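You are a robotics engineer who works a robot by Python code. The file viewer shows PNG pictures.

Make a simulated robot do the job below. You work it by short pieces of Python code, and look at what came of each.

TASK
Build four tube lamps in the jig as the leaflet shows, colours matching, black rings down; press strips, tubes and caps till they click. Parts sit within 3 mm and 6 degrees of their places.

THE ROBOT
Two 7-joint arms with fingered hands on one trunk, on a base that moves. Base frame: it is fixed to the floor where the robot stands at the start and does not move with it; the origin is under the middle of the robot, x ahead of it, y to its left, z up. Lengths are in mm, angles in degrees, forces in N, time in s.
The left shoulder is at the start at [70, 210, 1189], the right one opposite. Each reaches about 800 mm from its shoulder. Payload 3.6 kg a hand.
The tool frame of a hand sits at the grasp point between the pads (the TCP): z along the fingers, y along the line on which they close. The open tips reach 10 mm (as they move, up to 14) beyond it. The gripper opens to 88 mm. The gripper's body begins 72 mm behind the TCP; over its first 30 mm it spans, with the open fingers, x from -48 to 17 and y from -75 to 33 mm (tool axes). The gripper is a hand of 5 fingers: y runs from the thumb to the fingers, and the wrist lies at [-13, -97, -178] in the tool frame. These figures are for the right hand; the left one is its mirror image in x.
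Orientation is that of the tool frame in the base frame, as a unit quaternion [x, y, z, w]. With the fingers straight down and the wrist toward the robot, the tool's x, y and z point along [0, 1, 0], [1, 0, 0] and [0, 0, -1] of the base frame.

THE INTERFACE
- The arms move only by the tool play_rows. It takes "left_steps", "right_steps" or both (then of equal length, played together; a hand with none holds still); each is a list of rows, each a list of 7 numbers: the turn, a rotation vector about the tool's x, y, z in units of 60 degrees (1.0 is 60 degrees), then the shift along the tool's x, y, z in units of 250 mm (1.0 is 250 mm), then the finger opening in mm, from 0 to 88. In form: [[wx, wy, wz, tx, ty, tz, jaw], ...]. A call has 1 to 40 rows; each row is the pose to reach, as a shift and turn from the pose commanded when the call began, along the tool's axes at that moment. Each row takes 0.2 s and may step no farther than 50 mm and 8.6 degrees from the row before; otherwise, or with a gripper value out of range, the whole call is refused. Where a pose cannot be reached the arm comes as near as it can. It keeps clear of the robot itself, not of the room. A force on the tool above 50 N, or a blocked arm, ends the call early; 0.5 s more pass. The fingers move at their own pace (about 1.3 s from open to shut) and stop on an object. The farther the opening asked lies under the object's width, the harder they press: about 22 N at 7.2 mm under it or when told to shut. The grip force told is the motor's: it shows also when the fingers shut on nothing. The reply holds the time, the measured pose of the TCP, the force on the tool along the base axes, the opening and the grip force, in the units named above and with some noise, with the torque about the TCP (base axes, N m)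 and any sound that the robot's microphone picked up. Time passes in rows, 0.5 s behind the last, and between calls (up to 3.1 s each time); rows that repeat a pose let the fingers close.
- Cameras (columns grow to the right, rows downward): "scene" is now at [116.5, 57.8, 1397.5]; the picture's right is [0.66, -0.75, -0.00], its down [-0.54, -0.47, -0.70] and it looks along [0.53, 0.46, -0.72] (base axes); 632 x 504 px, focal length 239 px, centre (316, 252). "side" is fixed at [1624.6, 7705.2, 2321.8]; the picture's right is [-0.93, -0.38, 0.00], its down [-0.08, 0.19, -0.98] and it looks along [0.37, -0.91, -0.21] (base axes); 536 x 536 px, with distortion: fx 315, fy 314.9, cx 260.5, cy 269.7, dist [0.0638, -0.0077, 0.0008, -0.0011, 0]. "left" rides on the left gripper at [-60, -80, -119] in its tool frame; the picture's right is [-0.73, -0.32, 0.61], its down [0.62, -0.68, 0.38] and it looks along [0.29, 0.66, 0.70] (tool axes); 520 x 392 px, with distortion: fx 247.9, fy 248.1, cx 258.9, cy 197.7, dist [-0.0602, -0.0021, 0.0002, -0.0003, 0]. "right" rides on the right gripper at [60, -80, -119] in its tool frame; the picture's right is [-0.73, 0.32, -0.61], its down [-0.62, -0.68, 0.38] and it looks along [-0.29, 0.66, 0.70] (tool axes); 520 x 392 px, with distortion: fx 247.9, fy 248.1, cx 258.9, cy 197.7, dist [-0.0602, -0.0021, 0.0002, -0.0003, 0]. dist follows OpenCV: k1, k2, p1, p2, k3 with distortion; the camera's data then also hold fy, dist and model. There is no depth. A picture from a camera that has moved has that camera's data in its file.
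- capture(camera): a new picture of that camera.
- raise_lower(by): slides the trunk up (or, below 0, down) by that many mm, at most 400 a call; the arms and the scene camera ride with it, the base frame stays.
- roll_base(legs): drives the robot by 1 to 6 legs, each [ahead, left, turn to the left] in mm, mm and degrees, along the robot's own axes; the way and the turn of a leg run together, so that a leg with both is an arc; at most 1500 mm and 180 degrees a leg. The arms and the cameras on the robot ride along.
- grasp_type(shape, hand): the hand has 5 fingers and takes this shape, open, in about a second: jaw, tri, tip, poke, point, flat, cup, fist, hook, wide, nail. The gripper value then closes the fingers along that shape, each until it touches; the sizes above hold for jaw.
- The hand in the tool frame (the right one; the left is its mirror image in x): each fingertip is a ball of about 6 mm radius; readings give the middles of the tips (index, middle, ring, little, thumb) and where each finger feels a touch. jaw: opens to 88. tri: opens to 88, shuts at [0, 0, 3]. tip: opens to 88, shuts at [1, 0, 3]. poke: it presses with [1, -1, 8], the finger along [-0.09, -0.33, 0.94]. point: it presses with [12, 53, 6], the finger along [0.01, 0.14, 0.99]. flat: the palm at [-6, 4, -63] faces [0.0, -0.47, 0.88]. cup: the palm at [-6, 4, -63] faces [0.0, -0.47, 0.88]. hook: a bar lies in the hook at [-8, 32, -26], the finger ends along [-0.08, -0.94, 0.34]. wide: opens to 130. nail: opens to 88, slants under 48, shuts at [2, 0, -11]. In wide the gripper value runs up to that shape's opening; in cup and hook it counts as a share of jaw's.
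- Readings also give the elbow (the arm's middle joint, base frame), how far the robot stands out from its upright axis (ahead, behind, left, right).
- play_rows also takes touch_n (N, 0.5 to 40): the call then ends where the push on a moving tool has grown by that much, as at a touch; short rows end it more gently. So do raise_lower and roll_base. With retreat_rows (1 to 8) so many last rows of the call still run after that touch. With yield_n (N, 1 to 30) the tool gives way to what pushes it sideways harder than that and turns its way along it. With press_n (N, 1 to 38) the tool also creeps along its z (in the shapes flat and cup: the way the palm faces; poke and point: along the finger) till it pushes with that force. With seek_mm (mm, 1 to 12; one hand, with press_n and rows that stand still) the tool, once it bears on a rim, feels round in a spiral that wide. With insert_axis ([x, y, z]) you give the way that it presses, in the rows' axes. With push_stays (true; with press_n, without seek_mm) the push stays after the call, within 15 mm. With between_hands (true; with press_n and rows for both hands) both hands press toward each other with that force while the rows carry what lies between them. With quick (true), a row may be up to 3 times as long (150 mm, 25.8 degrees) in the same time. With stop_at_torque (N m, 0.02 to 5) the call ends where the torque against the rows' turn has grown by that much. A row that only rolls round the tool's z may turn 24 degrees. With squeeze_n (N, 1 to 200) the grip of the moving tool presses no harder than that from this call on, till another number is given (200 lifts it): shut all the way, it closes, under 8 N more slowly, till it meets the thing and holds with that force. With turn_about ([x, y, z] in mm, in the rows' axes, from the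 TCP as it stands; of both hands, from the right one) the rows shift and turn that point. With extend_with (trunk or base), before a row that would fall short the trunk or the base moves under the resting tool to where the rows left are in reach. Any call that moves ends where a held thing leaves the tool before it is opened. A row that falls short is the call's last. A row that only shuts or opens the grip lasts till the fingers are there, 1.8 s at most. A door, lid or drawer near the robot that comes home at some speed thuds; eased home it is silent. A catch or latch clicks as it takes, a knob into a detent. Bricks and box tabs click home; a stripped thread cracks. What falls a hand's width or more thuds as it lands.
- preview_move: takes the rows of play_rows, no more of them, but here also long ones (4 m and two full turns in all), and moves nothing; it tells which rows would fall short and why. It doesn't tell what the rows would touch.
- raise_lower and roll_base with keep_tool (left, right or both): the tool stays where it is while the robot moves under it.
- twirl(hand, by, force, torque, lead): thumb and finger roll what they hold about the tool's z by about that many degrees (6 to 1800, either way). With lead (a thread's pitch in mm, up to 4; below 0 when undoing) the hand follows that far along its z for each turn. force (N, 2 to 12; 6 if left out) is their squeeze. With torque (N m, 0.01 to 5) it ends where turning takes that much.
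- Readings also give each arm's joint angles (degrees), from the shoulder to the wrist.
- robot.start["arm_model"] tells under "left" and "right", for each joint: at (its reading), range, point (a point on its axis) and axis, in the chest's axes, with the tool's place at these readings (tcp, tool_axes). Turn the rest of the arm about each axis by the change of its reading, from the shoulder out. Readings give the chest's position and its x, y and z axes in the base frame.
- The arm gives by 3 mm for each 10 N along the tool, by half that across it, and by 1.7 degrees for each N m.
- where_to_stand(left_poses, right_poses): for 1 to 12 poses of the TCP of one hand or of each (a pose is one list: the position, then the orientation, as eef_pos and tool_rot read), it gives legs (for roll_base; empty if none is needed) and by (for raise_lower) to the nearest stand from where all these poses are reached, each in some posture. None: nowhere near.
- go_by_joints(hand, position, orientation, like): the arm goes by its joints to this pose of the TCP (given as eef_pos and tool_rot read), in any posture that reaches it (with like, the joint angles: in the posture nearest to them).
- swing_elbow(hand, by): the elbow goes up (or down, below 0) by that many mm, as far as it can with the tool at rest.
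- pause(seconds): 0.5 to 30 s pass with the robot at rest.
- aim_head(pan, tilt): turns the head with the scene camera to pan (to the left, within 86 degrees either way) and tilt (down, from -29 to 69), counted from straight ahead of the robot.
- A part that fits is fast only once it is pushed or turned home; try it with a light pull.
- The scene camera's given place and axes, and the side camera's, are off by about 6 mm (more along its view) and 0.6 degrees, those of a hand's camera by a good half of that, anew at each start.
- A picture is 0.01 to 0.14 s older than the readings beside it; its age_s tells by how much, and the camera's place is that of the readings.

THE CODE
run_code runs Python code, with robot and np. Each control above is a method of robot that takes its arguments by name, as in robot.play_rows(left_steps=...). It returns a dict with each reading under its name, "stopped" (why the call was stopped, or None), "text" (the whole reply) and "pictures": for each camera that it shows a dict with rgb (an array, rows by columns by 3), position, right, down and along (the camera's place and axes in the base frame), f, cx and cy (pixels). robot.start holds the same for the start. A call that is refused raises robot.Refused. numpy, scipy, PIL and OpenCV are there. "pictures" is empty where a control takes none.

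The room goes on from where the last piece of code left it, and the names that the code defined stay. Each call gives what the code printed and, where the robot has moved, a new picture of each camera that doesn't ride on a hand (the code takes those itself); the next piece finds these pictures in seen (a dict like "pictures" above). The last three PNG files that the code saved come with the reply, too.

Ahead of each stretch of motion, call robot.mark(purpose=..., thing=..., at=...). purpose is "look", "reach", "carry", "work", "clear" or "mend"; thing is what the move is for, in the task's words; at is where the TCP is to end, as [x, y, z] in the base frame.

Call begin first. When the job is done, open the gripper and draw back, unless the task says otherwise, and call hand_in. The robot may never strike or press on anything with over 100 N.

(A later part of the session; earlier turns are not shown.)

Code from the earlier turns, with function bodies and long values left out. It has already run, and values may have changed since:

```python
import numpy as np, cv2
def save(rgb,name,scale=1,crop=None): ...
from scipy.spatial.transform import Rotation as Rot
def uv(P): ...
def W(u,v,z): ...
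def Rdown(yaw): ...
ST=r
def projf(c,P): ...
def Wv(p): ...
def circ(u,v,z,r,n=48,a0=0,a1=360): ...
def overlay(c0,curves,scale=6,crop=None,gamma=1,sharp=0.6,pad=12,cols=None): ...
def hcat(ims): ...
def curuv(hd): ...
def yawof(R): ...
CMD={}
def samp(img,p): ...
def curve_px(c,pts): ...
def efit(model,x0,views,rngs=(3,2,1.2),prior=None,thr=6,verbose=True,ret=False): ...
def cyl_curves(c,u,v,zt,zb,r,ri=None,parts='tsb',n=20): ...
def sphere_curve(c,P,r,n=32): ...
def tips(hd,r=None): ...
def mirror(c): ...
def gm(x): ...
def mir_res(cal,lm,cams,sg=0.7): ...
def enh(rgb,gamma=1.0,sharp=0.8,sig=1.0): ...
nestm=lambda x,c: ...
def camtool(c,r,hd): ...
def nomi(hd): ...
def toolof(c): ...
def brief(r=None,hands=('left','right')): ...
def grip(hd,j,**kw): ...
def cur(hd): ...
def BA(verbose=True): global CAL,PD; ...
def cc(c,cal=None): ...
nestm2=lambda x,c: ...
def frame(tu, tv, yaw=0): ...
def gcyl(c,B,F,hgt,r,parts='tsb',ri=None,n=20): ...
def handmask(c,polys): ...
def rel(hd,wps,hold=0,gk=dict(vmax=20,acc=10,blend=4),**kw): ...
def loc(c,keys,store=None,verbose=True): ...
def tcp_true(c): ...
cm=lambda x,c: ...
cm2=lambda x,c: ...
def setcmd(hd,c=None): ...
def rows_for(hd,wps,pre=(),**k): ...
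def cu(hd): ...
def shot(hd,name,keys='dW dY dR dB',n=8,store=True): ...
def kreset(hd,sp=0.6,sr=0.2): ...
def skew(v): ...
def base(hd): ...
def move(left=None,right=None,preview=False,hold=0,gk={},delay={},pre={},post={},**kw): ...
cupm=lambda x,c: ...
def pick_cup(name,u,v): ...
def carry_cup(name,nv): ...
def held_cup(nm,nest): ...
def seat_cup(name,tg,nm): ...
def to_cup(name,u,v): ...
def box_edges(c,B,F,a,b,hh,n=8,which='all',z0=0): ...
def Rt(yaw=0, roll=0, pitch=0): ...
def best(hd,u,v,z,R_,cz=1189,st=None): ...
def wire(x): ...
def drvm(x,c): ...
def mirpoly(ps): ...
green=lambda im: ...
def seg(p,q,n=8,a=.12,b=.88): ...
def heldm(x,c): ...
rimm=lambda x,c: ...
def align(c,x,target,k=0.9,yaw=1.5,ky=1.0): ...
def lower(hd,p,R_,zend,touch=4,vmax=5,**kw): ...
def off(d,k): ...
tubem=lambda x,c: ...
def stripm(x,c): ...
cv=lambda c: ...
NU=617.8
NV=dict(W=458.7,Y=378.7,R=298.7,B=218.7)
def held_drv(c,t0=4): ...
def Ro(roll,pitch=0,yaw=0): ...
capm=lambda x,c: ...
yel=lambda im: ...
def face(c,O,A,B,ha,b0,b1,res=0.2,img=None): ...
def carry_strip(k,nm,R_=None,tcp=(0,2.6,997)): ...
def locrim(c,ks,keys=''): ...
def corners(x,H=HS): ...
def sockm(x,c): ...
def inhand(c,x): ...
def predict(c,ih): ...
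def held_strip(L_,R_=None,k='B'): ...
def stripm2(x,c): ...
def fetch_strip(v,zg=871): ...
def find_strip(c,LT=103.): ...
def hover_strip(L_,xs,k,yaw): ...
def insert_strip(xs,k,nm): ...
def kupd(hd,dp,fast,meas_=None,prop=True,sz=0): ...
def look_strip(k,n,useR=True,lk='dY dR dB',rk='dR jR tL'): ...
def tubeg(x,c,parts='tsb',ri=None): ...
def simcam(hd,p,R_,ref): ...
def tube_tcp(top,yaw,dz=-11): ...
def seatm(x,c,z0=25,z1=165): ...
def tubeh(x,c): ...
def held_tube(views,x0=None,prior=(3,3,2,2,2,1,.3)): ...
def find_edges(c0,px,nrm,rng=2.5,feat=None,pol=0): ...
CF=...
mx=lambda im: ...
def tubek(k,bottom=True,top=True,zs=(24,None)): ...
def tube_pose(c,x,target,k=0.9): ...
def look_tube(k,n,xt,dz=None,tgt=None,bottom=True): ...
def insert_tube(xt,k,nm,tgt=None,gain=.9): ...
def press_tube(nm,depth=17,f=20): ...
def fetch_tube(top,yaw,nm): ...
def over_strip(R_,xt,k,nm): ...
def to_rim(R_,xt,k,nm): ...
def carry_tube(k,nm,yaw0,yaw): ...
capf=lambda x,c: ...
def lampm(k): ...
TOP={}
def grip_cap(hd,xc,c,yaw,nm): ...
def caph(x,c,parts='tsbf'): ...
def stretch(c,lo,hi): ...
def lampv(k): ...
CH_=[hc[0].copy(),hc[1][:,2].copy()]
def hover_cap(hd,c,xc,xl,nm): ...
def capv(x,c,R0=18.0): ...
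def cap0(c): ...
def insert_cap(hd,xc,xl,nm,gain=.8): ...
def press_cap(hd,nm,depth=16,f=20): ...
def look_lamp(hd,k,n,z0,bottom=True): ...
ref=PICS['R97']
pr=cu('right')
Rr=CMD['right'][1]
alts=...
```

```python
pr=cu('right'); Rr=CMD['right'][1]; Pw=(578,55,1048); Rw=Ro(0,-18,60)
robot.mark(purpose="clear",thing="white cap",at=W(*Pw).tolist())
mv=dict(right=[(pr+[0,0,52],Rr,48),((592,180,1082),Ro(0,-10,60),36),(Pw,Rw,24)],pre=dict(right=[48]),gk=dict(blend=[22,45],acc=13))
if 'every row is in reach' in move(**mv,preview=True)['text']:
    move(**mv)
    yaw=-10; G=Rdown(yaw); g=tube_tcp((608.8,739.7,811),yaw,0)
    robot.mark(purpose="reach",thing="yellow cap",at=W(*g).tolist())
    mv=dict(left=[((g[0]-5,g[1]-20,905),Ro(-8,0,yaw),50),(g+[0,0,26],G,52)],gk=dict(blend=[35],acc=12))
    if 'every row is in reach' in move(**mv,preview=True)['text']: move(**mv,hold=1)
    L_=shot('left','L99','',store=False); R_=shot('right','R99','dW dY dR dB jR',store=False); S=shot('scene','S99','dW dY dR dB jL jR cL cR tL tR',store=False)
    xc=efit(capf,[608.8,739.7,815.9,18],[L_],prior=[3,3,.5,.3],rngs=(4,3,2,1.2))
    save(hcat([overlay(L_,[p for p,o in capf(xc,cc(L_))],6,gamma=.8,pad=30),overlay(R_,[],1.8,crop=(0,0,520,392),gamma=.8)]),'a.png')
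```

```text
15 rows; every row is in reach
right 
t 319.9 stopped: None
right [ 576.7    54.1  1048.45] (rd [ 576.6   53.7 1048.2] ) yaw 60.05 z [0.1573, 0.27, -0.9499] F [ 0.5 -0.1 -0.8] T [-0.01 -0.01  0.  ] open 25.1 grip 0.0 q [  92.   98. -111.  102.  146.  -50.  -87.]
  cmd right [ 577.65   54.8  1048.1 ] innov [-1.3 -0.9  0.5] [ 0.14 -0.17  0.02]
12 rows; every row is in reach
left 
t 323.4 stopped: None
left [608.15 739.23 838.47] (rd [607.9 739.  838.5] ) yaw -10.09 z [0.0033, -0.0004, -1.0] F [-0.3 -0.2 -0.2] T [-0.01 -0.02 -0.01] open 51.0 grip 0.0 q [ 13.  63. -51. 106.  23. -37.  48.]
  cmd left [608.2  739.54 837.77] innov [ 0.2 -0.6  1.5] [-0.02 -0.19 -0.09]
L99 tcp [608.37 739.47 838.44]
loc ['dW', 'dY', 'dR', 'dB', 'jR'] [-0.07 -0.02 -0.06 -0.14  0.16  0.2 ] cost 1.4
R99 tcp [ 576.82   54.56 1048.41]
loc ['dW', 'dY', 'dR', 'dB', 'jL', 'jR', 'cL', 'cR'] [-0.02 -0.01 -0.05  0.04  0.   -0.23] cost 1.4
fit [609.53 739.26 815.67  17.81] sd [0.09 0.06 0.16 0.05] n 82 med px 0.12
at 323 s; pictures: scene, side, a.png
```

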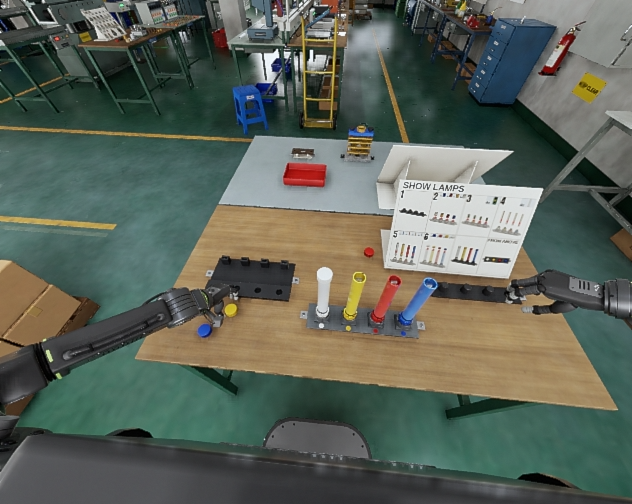

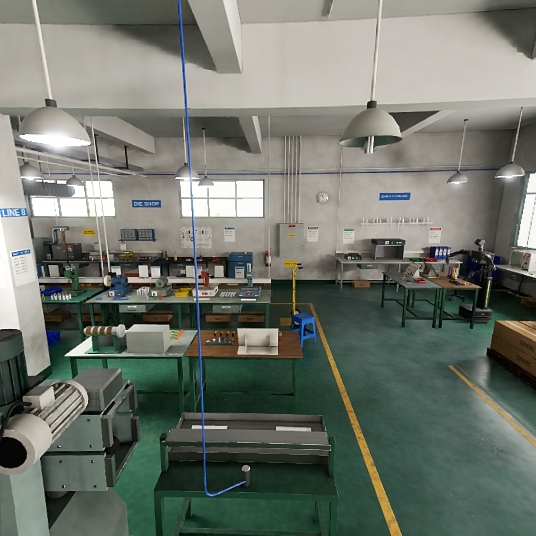

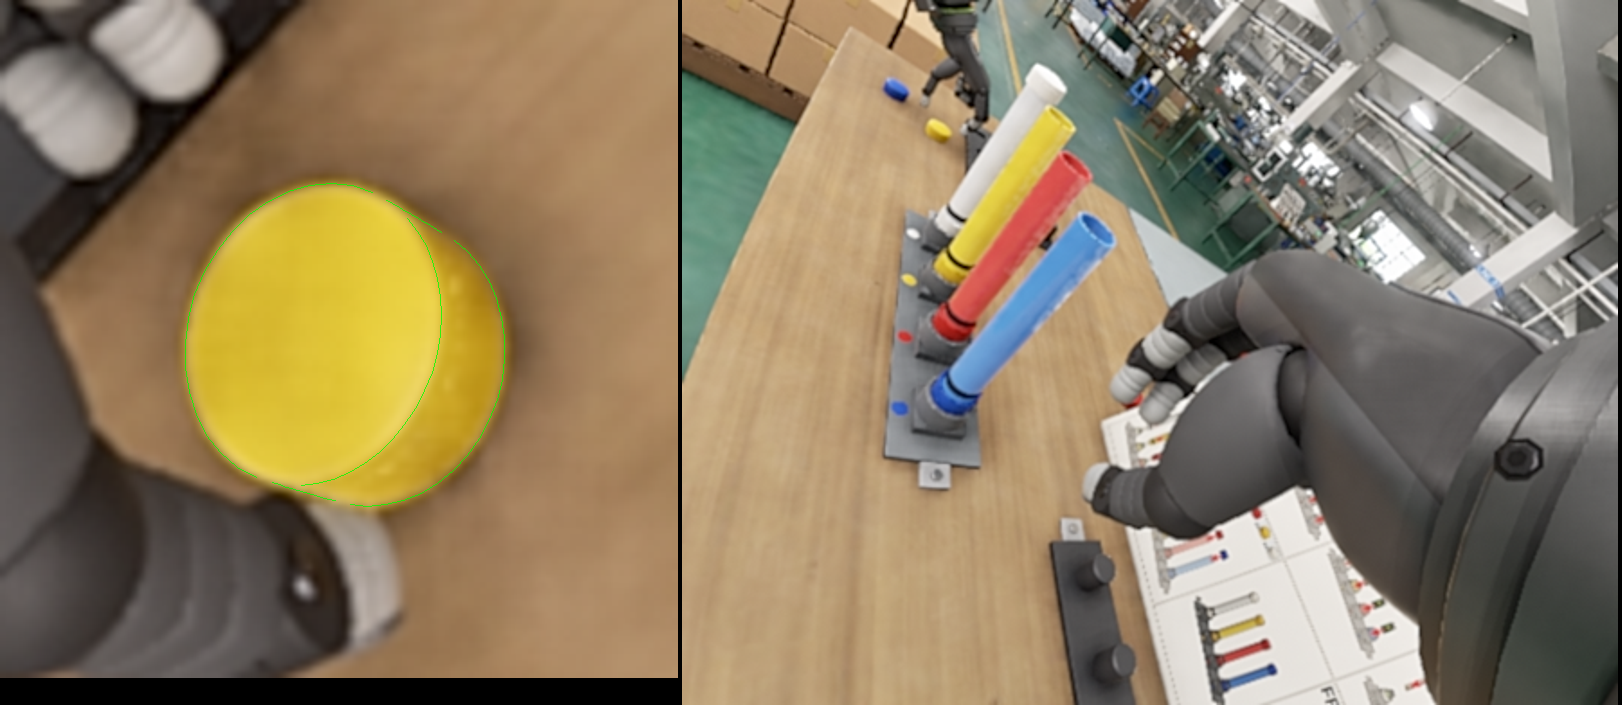

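```python
for k in 'YRB': TOP[k]=efit(lampm(k),[NU,NV[k],1032.5,14.5],[S,R_],prior=[3,3,2,.3],rngs=(2,1.5,1))
def grip_cap(hd,xc,c,yaw,nm):
    t=tcp_true(c)[0]; g=tube_tcp((xc[0],xc[1],811.8),yaw,0); g=g-0.5*(t-cu(hd))*[1,1,1]
    robot.mark(purpose="reach",thing="%s cap"%nm,at=W(*g).tolist())
    move(**{hd:[(g+[0,0,10],Rdown(yaw),48),(g,Rdown(yaw),46)]},gk=dict(vmax=10,acc=6,blend=4),post={hd:[0]},squeeze_n=12); print(ST[hd+'_fingertips'])
    return 26<ST[hd+'_opening']<37 and all(ST[hd+'_touch'][i] is not None for i in(0,1,4))
def carry_cap_left(k,nm,yaw0,yaw):
    p=cu('left'); G=Rdown(yaw); tgt=tube_tcp((TOP[k][0],TOP[k][1],1051),yaw,0); Ri=lambda f:Rdown(yaw0+f*(yaw-yaw0))
    robot.mark(purpose="carry",thing="%s cap to the %s tube"%(nm,nm),at=W(*tgt).tolist())
    mv=dict(left=[(p+[0,0,70],Ri(0),None),((p[0]+.2*(618-p[0]),p[1]-50,1000),Ri(.15),None),((610,560,1078),Ri(.5),None),((tgt[0],tgt[1],1072),G,None),(tgt,G,None)],gk=dict(blend=[30,50,50,14],acc=12))
    if 'every row is in reach' not in move(**mv,preview=True)['text']: return False
    move(**mv,hold=1); return True
def capL(k):
    def m(x,c,R0=17.9):
        F=frame(x[3],x[4]); C=F.T@(uv(c['position'])-x[:3]); a=np.degrees(np.arctan2(C[1],C[0])); b=np.degrees(np.arccos(R0/np.hypot(*C[:2]))); H=15.8; o=[]; th={'thr':3.0}; cf={'feat':CF[k],'thr':8}
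        side=lambda s:(seg([R0*np.cos(np.radians(a+s*b)),R0*np.sin(np.radians(a+s*b)),0],[R0*np.cos(np.radians(a+s*b)),R0*np.sin(np.radians(a+s*b)),H],8),cf)
        if c['cam']=='left': o+=[(circ(0,0,H,R0,20,a+b+2,a+b+85),cf),(circ(0,0,H,R0,14,a-20,a+b-12),dict(th,w=.6)),(circ(0,0,0,R0,14,a-20,a+b-3),th),side(1)]
        elif c['cam']=='right': o+=[(circ(0,0,0,R0,12,a-b+5,a+b-5),th),side(1),side(-1)]
        else: o+=[(circ(0,0,H,R0,16,a+b+45,a+360-b-45),cf)]
        return [(p@F.T+x[:3],q) for p,q in o]
    return m
def lampv(k):
    def m(x,c):
        return [(p[:-5] if c['cam']!='right' else p[:-3],q) for p,q in lampm(k)(x,c)[:2]]
    return m
def look_cap(k,n):
    L_=shot('left','L%d'%n,'dW dY dR dB jR',store=False); R_=shot('right','R%d'%n,'dW dY dR dB jR',store=False); S=shot('scene','S%d'%n,'dW dY dR dB jL jR cL cR tL tR',store=False)
    x0=cap0(L_); xc=efit(capL(k),x0,[L_],prior=[1.5,1.5,.7,3,3],rngs=(2.5,1.5,1)); h=inhand(L_,np.r_[xc,0]); print('own camera only',h[0])
    xc=efit(capL(k),xc,[L_,R_,S],prior=[1,1,.7,2,2],rngs=(1.5,1.2,1)); h=inhand(L_,np.r_[xc,0]); print('in hand',h[0]); CH_[:]=[h[0].copy(),h[1][:,2].copy()]
    xl=efit(lampv(k),TOP[k],[L_,R_,S],prior=[2,2,.01,.1],rngs=(2,1.2,1))
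    img=hcat([overlay(c,[p for p,o in capL(k)(xc,cc(c))]+[p[8:] for p,o in lampv(k)(xl,cc(c))],s,gamma=.9,pad=pd) for c,s,pd in((L_,6,12),(R_,12,8),(S,12,8))])
    return L_,xc,xl,img
ok=grip_cap('left',xc,L_,-10,'yellow')
if ok and carry_cap_left('Y','yellow',-10,-55):
    CH_=[np.array([0,.3,12.]),np.array([0,0,-1.])]
    L_,xc,xl,img=look_cap('Y',100); save(img,'a.png')
```

```text
fit [ 618.21  378.06 1033.59   14.2 ] sd [0.16 0.2  0.17 0.1 ] n 124 med px 0.24
fit [ 617.7   298.03 1033.91   14.19] sd [0.14 0.18 0.17 0.08] n 124 med px 0.21
fit [ 618.14  219.03 1033.61   14.34] sd [0.12 0.16 0.14 0.07] n 124 med px 0.18
t 326.3 stopped: None
left [609.35 738.4  811.02] (rd [609.2 738.3 811. ] ) yaw -10.04 z [-0.0009, 0.001, -1.0] F [-0.  -0.1  0.4] T [ 0.   -0.02  0.02] open 28.1 grip 11.8 q [ 12.  60. -52. 101.  21. -35.  46.]
  > left_touch: [[-6.3, 14.6, 2.9], [7.3, 15.9, 2.8], -, -, [1.1, -17.5, 1.6]]
  cmd left [609.15 738.68 811.14] innov [ 0.8 -1.1 -0.4] [ 0.06  0.05 -0.04]
[[-6.9, 17.9, 3.0], [8.3, 18.9, 3.3], [21.5, -6.0, -50.7], [29.9, -7.6, -56.0], [-0.5, -21.8, 2.3]]
16 rows; every row is in reach
left 
t 330.8 stopped: None
left [ 618.53  378.45 1053.45] (rd [ 618.3  378.1 1053.5] ) yaw -54.83 z [-0.0041, -0.0004, -1.0] F [ 0.1  0.1 -0.6] T [ 0.   -0.02  0.01] open 27.1 grip 11.9 q [ 69.  24. -79. 112.  54. -67.  32.]
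  > left_touch: [[-5.6, 14.7, 2.8], [6.4, 16.5, 2.4], -, -, [1.6, -18.7, 1.8]]
  cmd left [ 618.2   378.82 1051.89] innov [ 0.8 -0.4  2.4] [-0.02  0.24  0.17]
loc ['dW', 'dY', 'dR', 'dB'] [-0.04 -0.02  0.07  0.2   0.38  0.88] cost 2.7
L100 tcp [ 619.23  378.9  1052.54]
loc ['dW', 'dY', 'dR', 'dB', 'jR'] [-0.05 -0.03 -0.07 -0.06  0.25  0.13] cost 1.9
R100 tcp [ 576.93   53.84 1048.19]
loc ['dW', 'dY', 'dR', 'dB', 'jL', 'jR', 'cL', 'cR'] [-0.01  0.01  0.    0.04 -0.04 -0.35] cost 1.4
fit [ 620.6   380.98 1040.69    0.8    -0.17] sd [0.43 0.28 0.56 0.41 0.63] n 56 med px 0.12
own camera only [ 2.35 -0.88 11.84]
fit [ 620.61  381.24 1040.85    0.61   -1.37] sd [0.13 0.14 0.16 0.35 0.61] n 83 med px 0.12
in hand [ 2.5  -1.09 11.69]
fit [ 618.7   378.79 1033.59   14.51] sd [0.15 0.09 0.01 0.05] n 96 med px 0.19
at 331 s; pictures: scene, side, a.png
```

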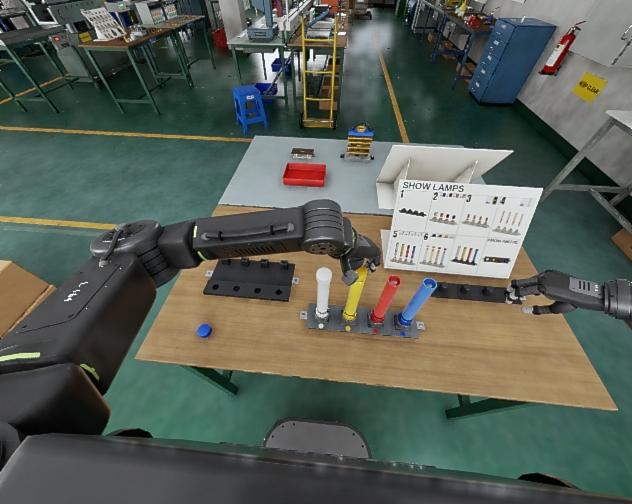

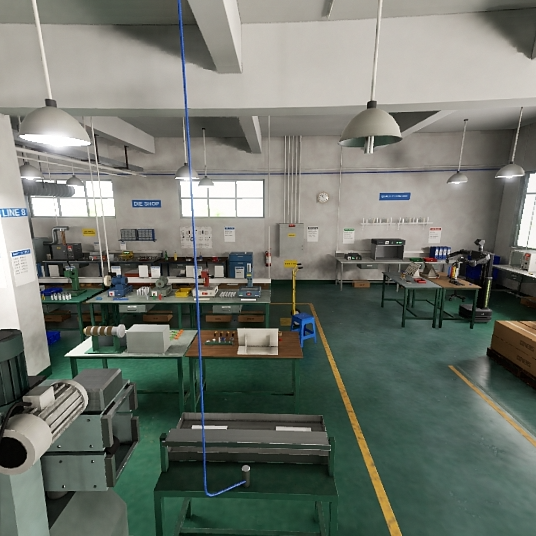

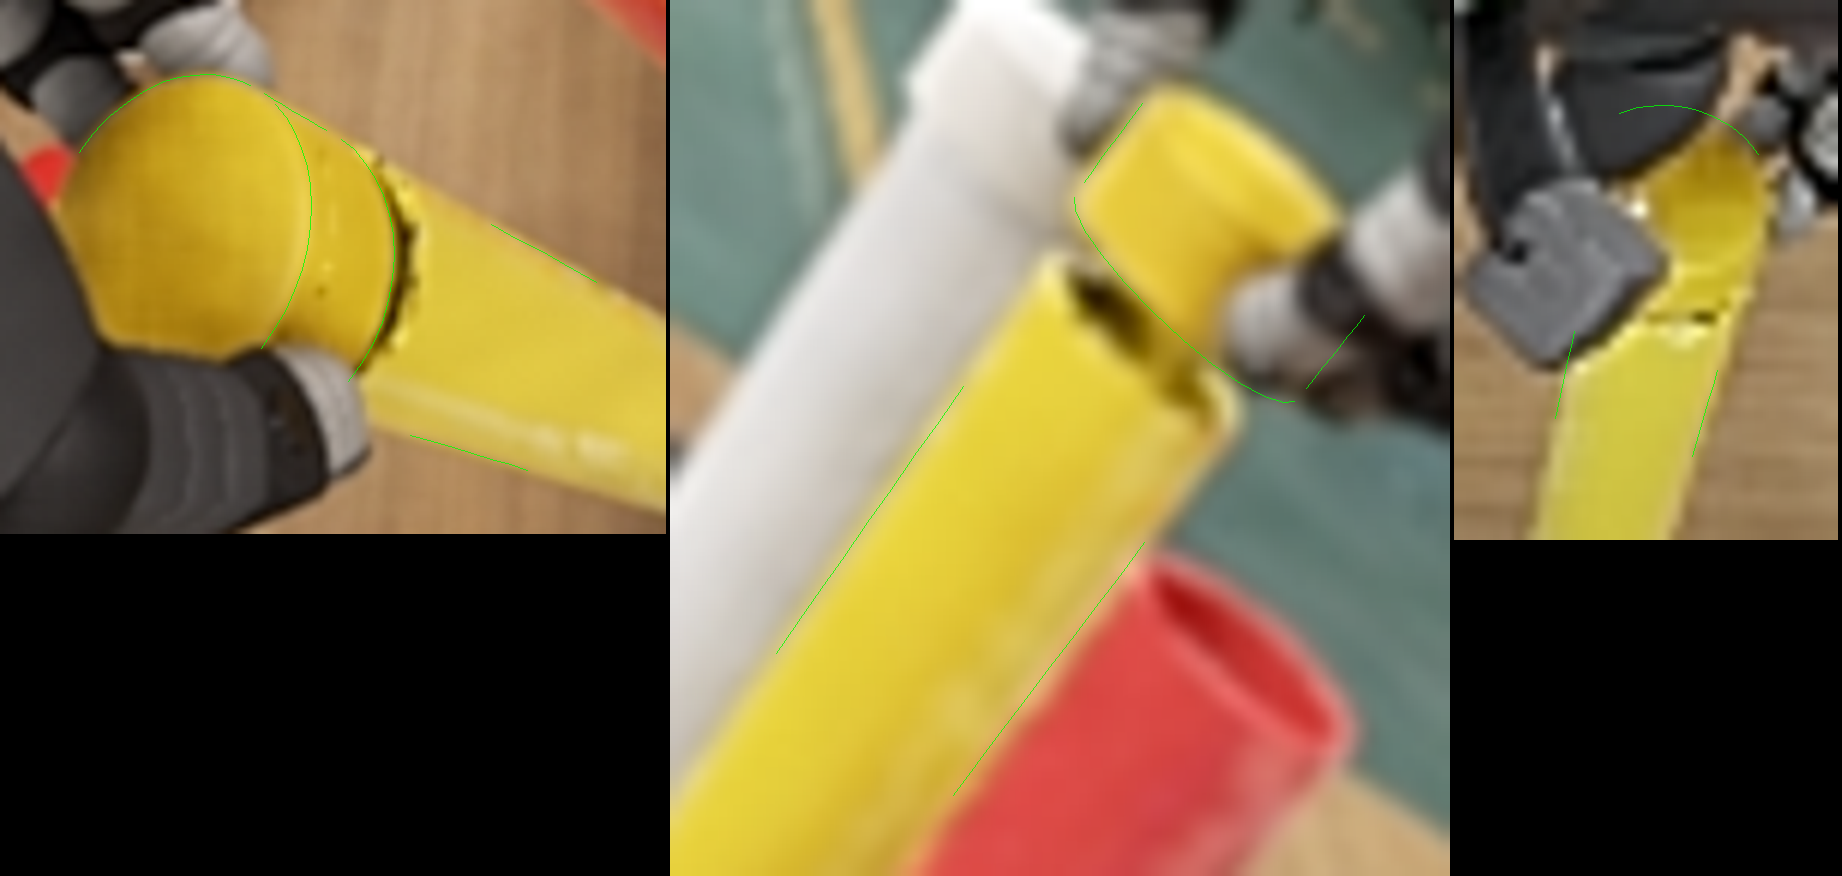

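```python
def hover_cap(hd,c,xc,xl,nm):
    p,Rn=align(c,np.r_[xc[:5],0],(xl[0],xl[1],1035.4),k=.7,yaw=0,ky=0); print(p-cu(hd))
    robot.mark(purpose="carry",thing="%s cap onto the %s tube"%(nm,nm),at=W(*p).tolist())
    move(**{hd:[(p,Rn,None)]},gk=dict(vmax=3,wmax=1.5,acc=3),hold=1)
xc[4]=-.7
hover_cap('left',L_,xc,xl,'yellow')
L_,xc,xl,img=look_cap('Y',101); save(img,'a.png')
```

```text
[-1.37 -2.31 -4.79]
t 331.8 stopped: None
left [ 617.11  376.41 1045.91] (rd [ 616.5  376.2 1044.8] ) yaw -54.83 z [0.0046, -0.0071, -1.0] F [-0.2  0.2  0.1] T [-0.02 -0.02 -0.03] open 27.7 grip 12.2 q [ 68.  24. -80. 112.  52. -66.  33.]
  > left_touch: [[-6.0, 13.6, 3.8], [5.8, 15.5, 2.7], -, -, [1.6, -18.4, 1.8]]
  cmd left [ 617.01  376.41 1046.3 ] innov [ 0.3 -0.1 -1.2] [ 0.02 -0.05 -0.04]
loc ['dW', 'dY', 'dR', 'dB'] [-0.03  0.02  0.05  0.39  0.35  0.6 ] cost 1.5
L101 tcp [ 617.83  376.69 1046.18]
loc ['dW', 'dY', 'dR', 'dB', 'jR'] [-0.04 -0.03 -0.08 -0.05  0.24  0.11] cost 1.8
R101 tcp [ 576.92   53.85 1048.22]
loc ['dW', 'dY', 'dR', 'dB', 'jL', 'jR', 'cL', 'cR'] [-0.01  0.01  0.01  0.02 -0.05 -0.37] cost 1.5
fit [ 620.04  378.11 1033.2     1.      1.64] sd [0.48 0.31 0.65 0.36 0.59] n 60 med px 0.12
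own camera only [ 2.63  0.02 12.98]
fit [ 619.09  378.74 1034.35    1.37    0.82] sd [0.17 0.15 0.2  0.36 0.62] n 84 med px 0.19
in hand [ 2.22 -1.03 11.82]
fit [ 618.61  378.71 1033.59   14.49] sd [0.16 0.09 0.01 0.05] n 92 med px 0.19
at 332 s; pictures: scene, side, a.png
```

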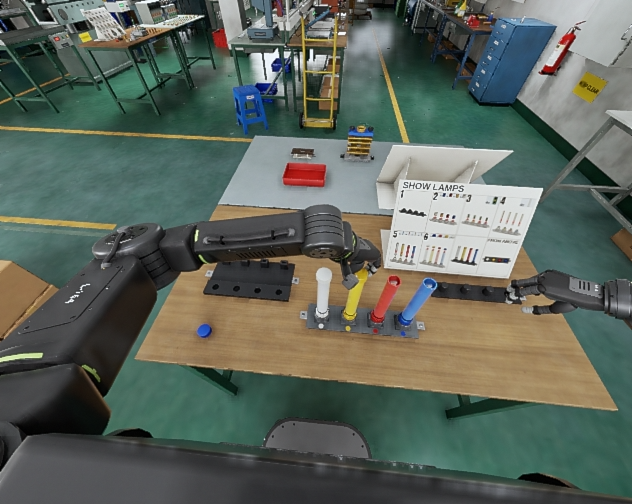

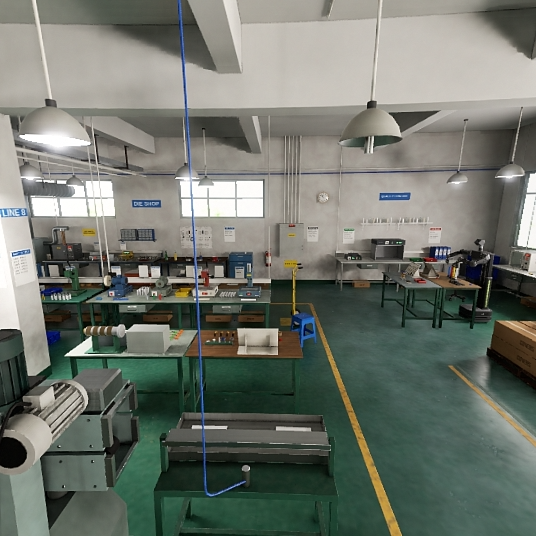

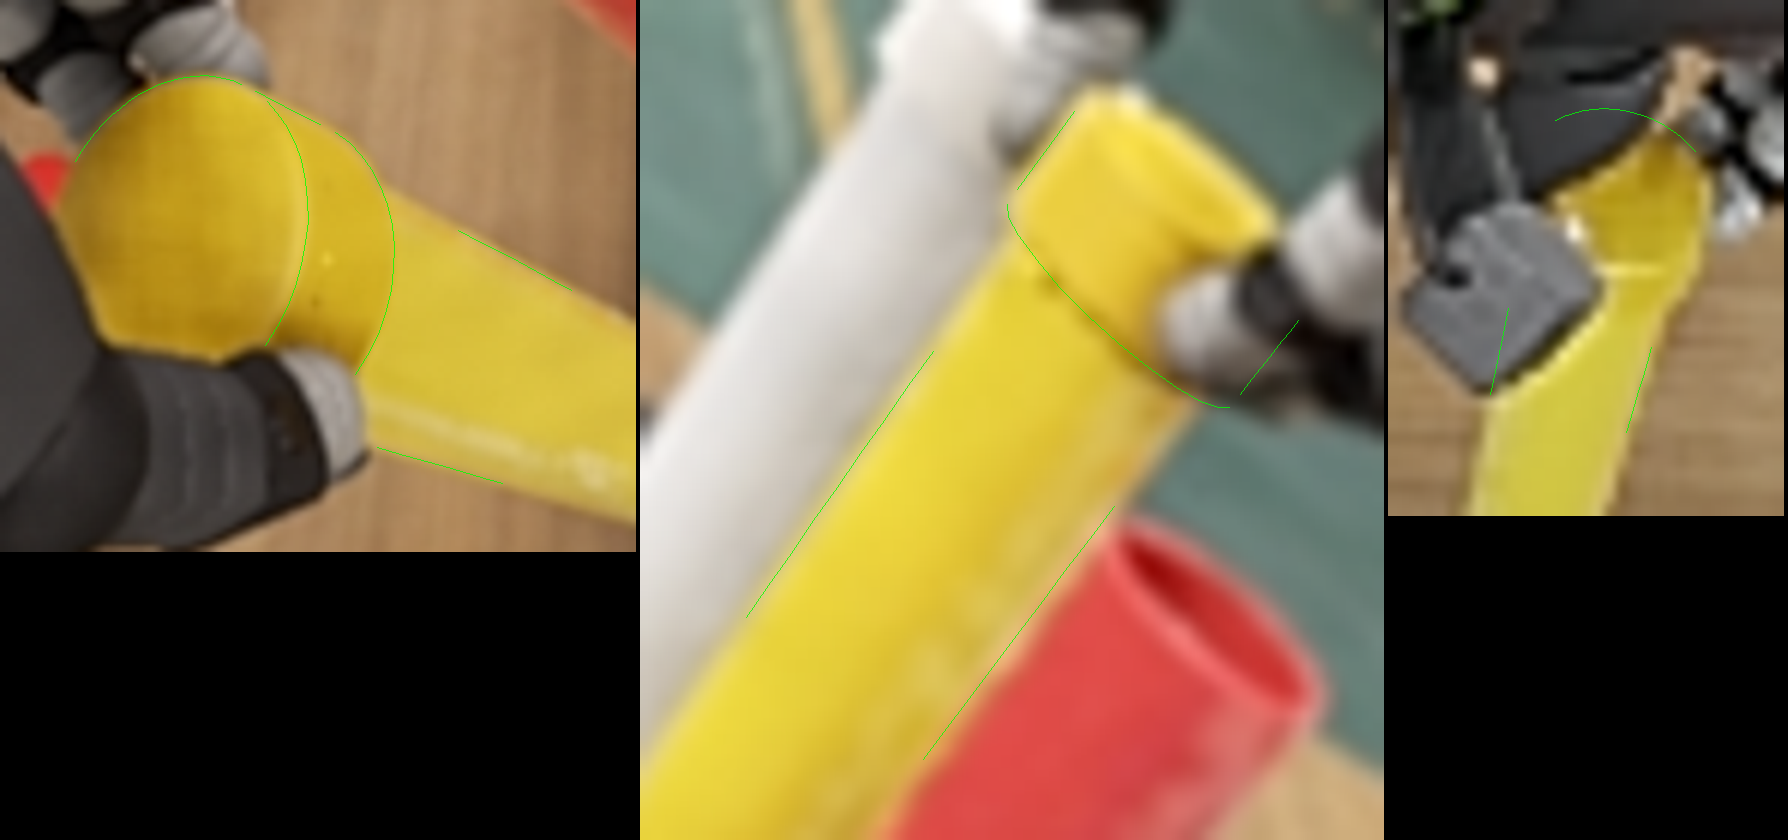

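```python
def press_cap(hd,nm,depth=12.5,f=9):
    p=cu(hd); Rr=CMD[hd][1]
    robot.mark(purpose="work",thing="press the %s cap onto its tube"%nm,at=W(*(p+[0,0,-8])).tolist())
    r=move(**{hd:[(p+[0,0,-7],Rr,None),(p+[0,.6,-depth],Rr,None)]},gk=dict(vmax=1.5,wmax=2,acc=2,blend=.5),touch_n=f)
    return r.get('heard')
res=insert_cap('left',xc,xl,'yellow',gain=1); print('result',res)
L_,xc2,xl2,img=look_cap('Y',102); save(img,'a.png')
```

```text
t 333.0 stopped: None
left [ 617.32  376.16 1042.13] (rd [ 617.5  375.8 1042.1] ) yaw -54.80 z [0.0049, -0.0069, -1.0] F [ 0.5 -0.2 -1.3] T [-0.02 -0.02 -0.02] open 27.7 grip 12.2 q [ 67.  24. -80. 112.  51. -66.  33.]
  > left_touch: [[-5.9, 14.4, 3.8], [6.1, 15.5, 2.3], -, -, [1.3, -18.9, 1.8]]
  cmd left [ 616.86  376.31 1041.13] innov [ 0.8 -0.2  1.7] [ 0.01 -0.05  0.01]
t 335.6 stopped: stopped in row 9 (left hand): the force on the tool changed by as much as was asked; the commanded pose now lies on the row's line, as far along as the tool got
left [ 617.17  376.98 1033.66] (rd [ 617.5  376.7 1034.2] ) yaw -54.90 z [0.005, -0.0073, -1.0] F [-0.1  0.1  4. ] T [ 0.   -0.02 -0.04] open 27.4 grip 11.4 q [ 66.  24. -80. 112.  50. -65.  32.]
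  > left_touch: [[-6.3, 15.1, 3.4], [6.5, 17.2, 2.2], -, -, [0.9, -17.8, 2.6]]
  > stopped in row 9 (left hand): the force on the tool changed by as much as was asked; the commanded pose now lies on the row's line, as far along as the tool got
  cmd left [ 616.88  376.42 1033.14] innov [ 0.3  0.6 -1.2] [-0.01 -0.04 -0.1 ]
result None
loc ['dW', 'dY', 'dR', 'dB'] [ 0.07 -0.07  0.08 -0.51 -0.14  0.42] cost 1.7
L102 tcp [ 617.66  376.91 1033.38]
loc ['dW', 'dY', 'dR', 'dB', 'jR'] [-0.07 -0.03 -0.04 -0.18  0.23  0.08] cost 1.1
R102 tcp [ 576.81   53.82 1048.1 ]
loc ['dW', 'dY', 'dR', 'dB', 'jL', 'jR', 'cL', 'cR'] [-0.01  0.01 -0.    0.05 -0.02 -0.26] cost 1.5
fit [ 619.81  378.25 1021.46    0.11    0.49] sd [0.42 0.25 0.51 0.37 0.58] n 59 med px 0.13
own camera only [ 2.52  0.02 11.92]
fit [ 619.62  378.38 1021.7     0.17    0.42] sd [0.15 0.15 0.2  0.37 0.6 ] n 83 med px 0.20
in hand [ 2.43 -0.19 11.68]
fit [ 619.88  378.81 1033.59   14.56] sd [0.2  0.11 0.01 0.06] n 86 med px 0.21
at 336 s; pictures: scene, side, a.png
```

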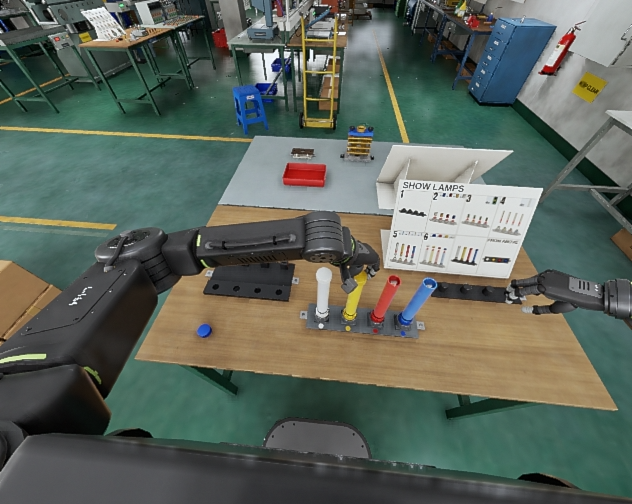

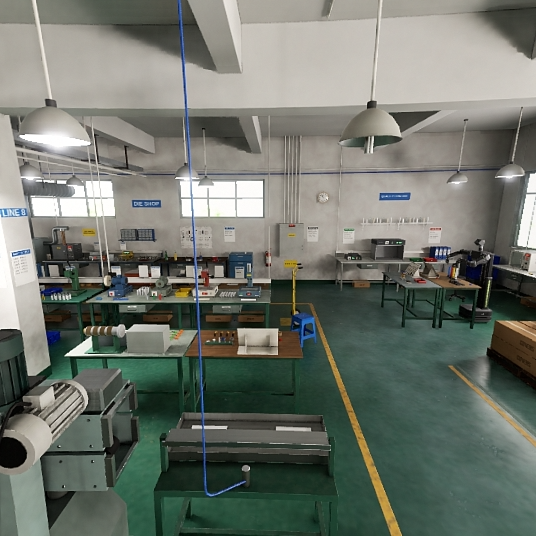

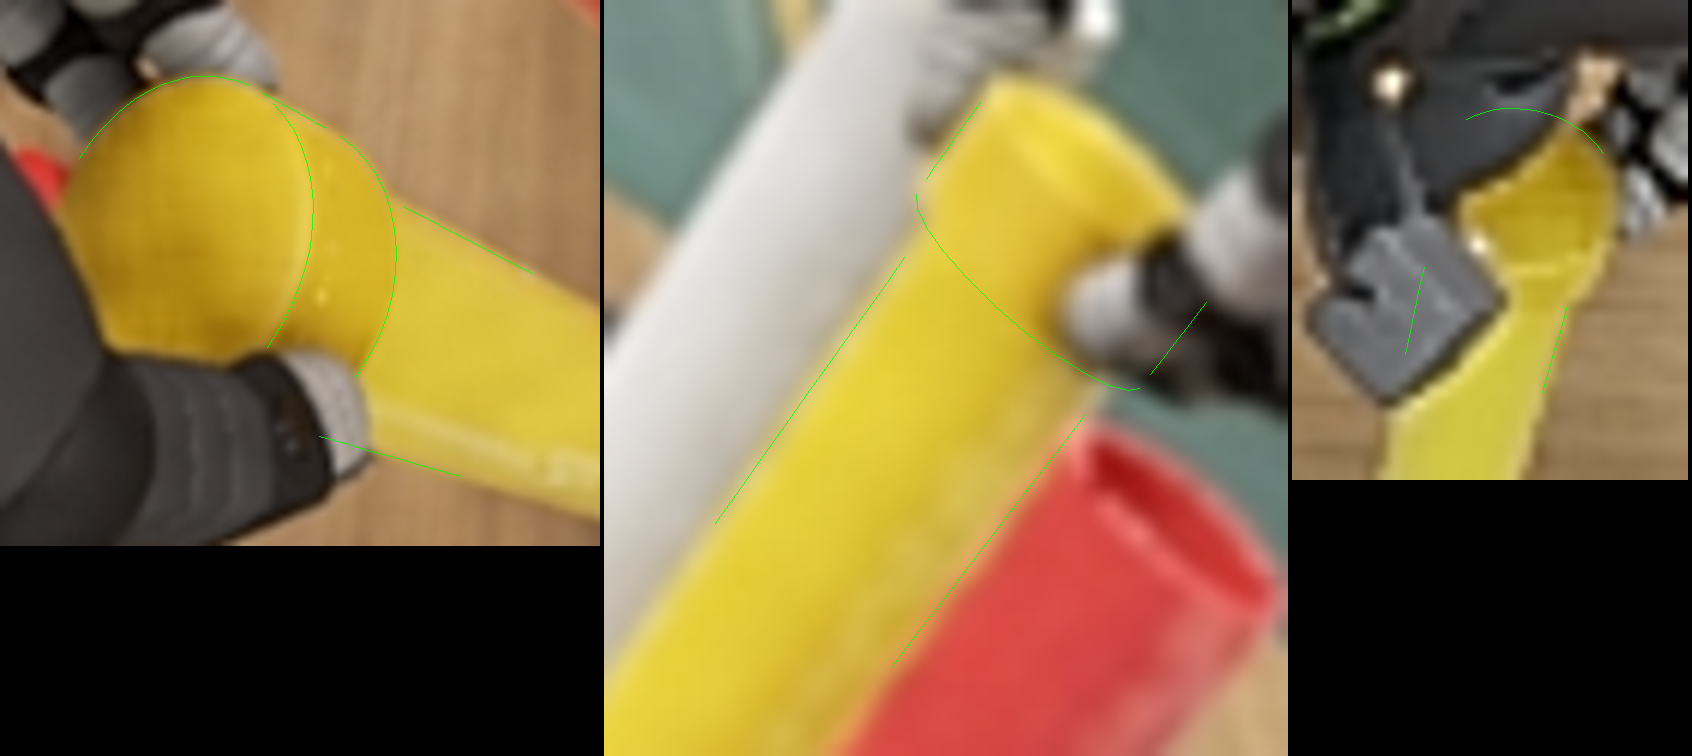

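```python
p=cu('left'); Rr=CMD['left'][1]
robot.mark(purpose="work",thing="press the yellow cap onto its tube",at=W(*(p+[-1.2,0,-1])).tolist())
r=move(left=[(p+[-1.1,0,-.2],Rr,None),(p+[-1.3,.2,-2.2],Rr,None)],gk=dict(vmax=.8,wmax=2,acc=1,blend=.2),hold=1)
print(r.get('heard'))
L_,xc2,xl2,img=look_cap('Y',103); save(img,'a.png')
```

```text
t 336.6 stopped: None
left [ 615.17  375.9  1033.38] (rd [ 613.8  375.3 1033.8] ) yaw -54.81 z [0.0067, -0.0076, -0.9999] F [ 0.4 -0.   5.7] T [-0.02 -0.02 -0.01] open 27.7 grip 12.2 q [ 66.  24. -80. 112.  50. -65.  33.]
  > left_touch: [[-6.0, 15.5, 3.3], [6.9, 16.6, 3.2], -, -, [0.1, -18.1, 1.8]]
  cmd left [ 615.54  376.56 1031.11] innov [-0.5 -0.7  0.6] [-0.02 -0.13  0.01]
None
loc ['dW', 'dY', 'dR', 'dB'] [ 0.    0.1   0.04  0.25  0.12 -0.41] cost 1.2
L103 tcp [ 615.9   376.68 1032.89]
loc ['dW', 'dY', 'dR', 'dB', 'jR'] [-0.08 -0.03 -0.03 -0.21  0.21  0.05] cost 1.1
R103 tcp [ 576.48   53.82 1048.23]
loc ['dW', 'dY', 'dR', 'dB', 'jL', 'jR', 'cL', 'cR'] [-0.01  0.01 -0.    0.07  0.   -0.2 ] cost 0.9
fit [ 617.89  378.09 1021.35   -0.45   -0.16] sd [0.36 0.26 0.49 0.37 0.63] n 60 med px 0.10
own camera only [ 2.44 -0.11 11.54]
fit [ 617.05  378.69 1022.51   -0.3    -0.99] sd [0.14 0.13 0.17 0.33 0.55] n 84 med px 0.16
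in hand [ 2.1  -1.08 10.38]
fit [ 616.86  378.73 1033.59   14.45] sd [0.19 0.1  0.01 0.06] n 85 med px 0.19
at 337 s; pictures: scene, side, a.png
```

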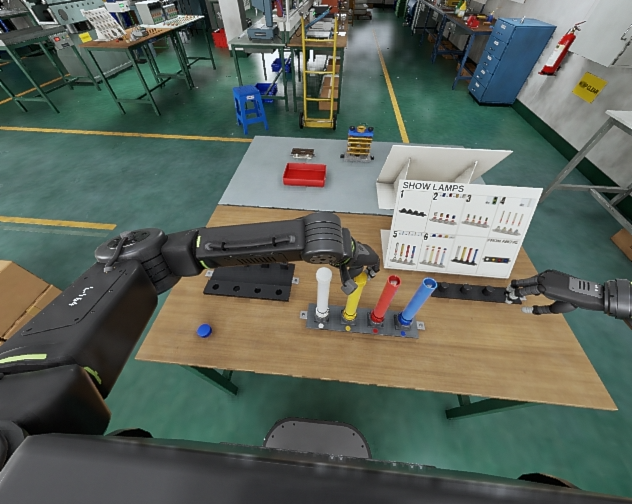

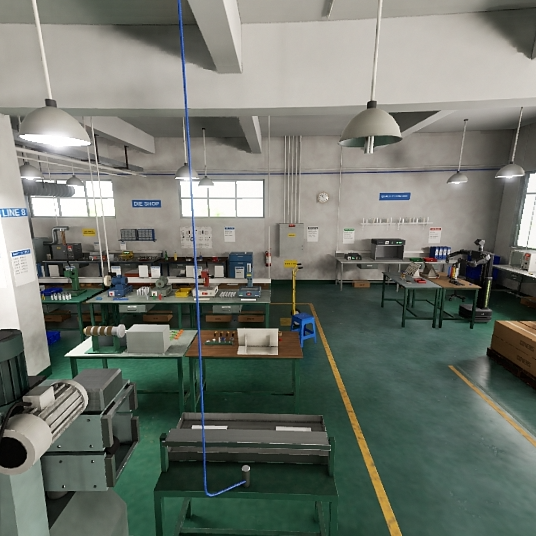

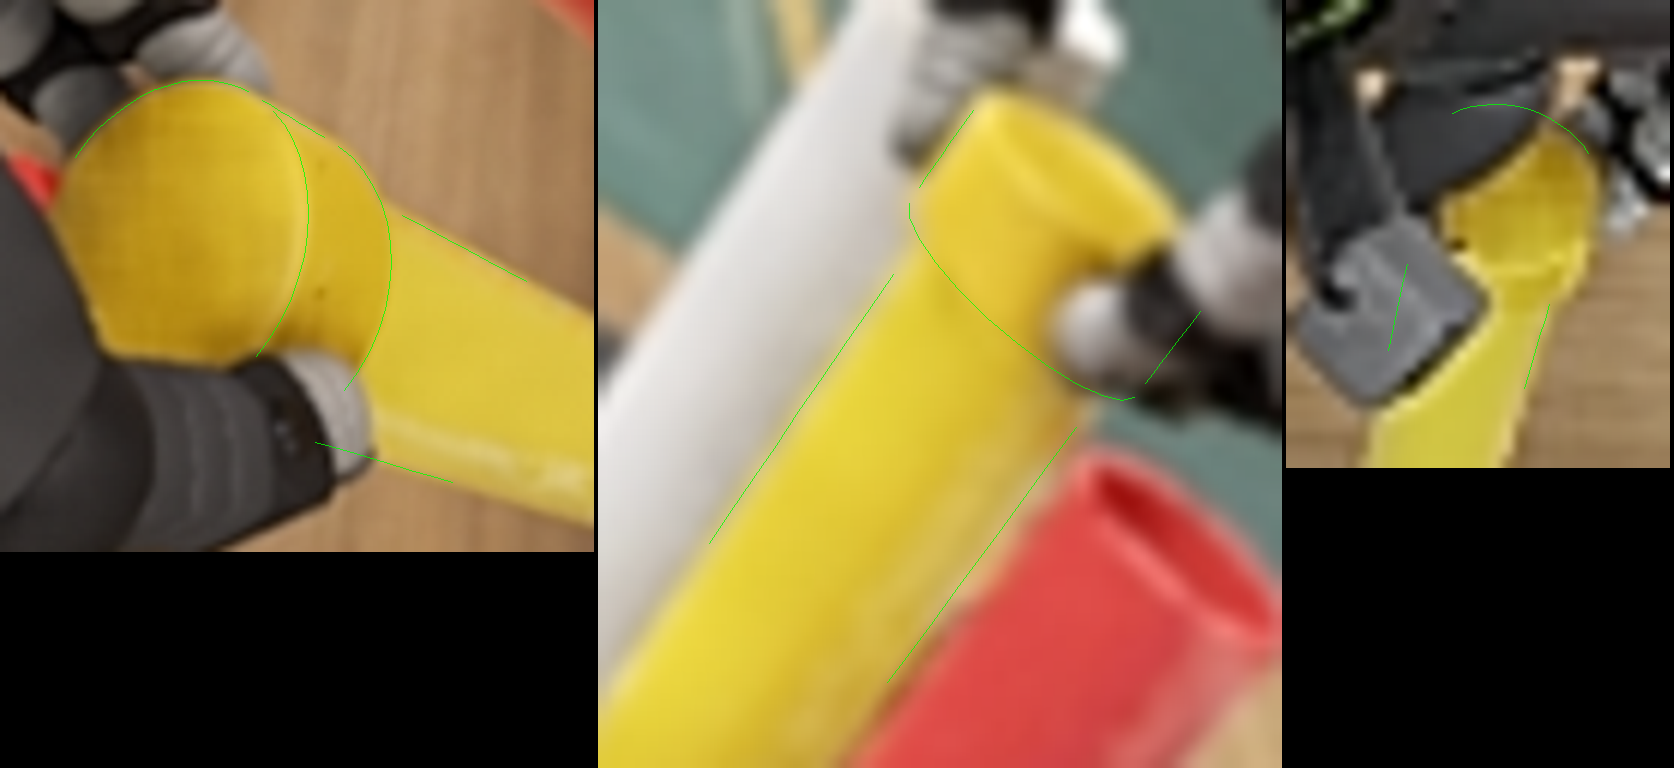

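```python
p=cu('left'); Rr=CMD['left'][1]
robot.mark(purpose="work",thing="press the yellow cap onto its tube",at=W(*(p+[.6,0,-.5])).tolist())
r=move(left=[(p+[.6,.1,-2.4],Rr,None)],gk=dict(vmax=.8,wmax=2,acc=1,blend=.2),hold=1)
print(r.get('heard'))
L_,xc2,xl2,img=look_cap('Y',104); save(img,'a.png')
```

```text
t 337.9 stopped: None
left [ 615.47  376.77 1032.47] (rd [ 614.7  377.3 1032.3] ) yaw -54.83 z [0.0067, -0.0085, -0.9999] F [-0.6 -0.5 10.9] T [-0.04  0.   -0.02] open 28.4 grip 12.1 q [ 66.  24. -80. 112.  50. -65.  32.]
  > left_touch: [[-5.8, 15.8, 2.6], [6.7, 15.2, 2.9], -, -, [-0.2, -18.2, 2.5]]
  cmd left [ 616.11  376.68 1028.77] innov [-0.5  0.3  0.3] [-0.08 -0.11 -0.01]
None
loc ['dW', 'dY', 'dR', 'dB'] [-0.02 -0.    0.06  0.06  0.38  0.35] cost 0.9
L104 tcp [ 616.44  376.53 1032.21]
loc ['dW', 'dY', 'dR', 'dB', 'jR'] [-0.06  0.   -0.04 -0.13 -0.04  0.39] cost 1.9
R104 tcp [ 576.06   53.73 1048.1 ]
loc ['dW', 'dY', 'dR', 'dB', 'jL', 'jR', 'cL', 'cR'] [-0.01  0.01 -0.    0.03 -0.05 -0.31] cost 1.5
fit [ 618.75  378.16 1021.11   -0.34   -0.73] sd [0.56 0.34 0.71 0.35 0.55] n 59 med px 0.08
own camera only [ 2.81 -0.11 11.11]
fit [ 618.13  378.55 1021.93   -0.23   -1.12] sd [0.19 0.15 0.23 0.35 0.58] n 85 med px 0.17
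in hand [ 2.53 -0.78 10.28]
fit [ 618.05  378.73 1033.59   14.44] sd [0.15 0.1  0.01 0.06] n 85 med px 0.15
at 338 s; pictures: scene, side, a.png
```

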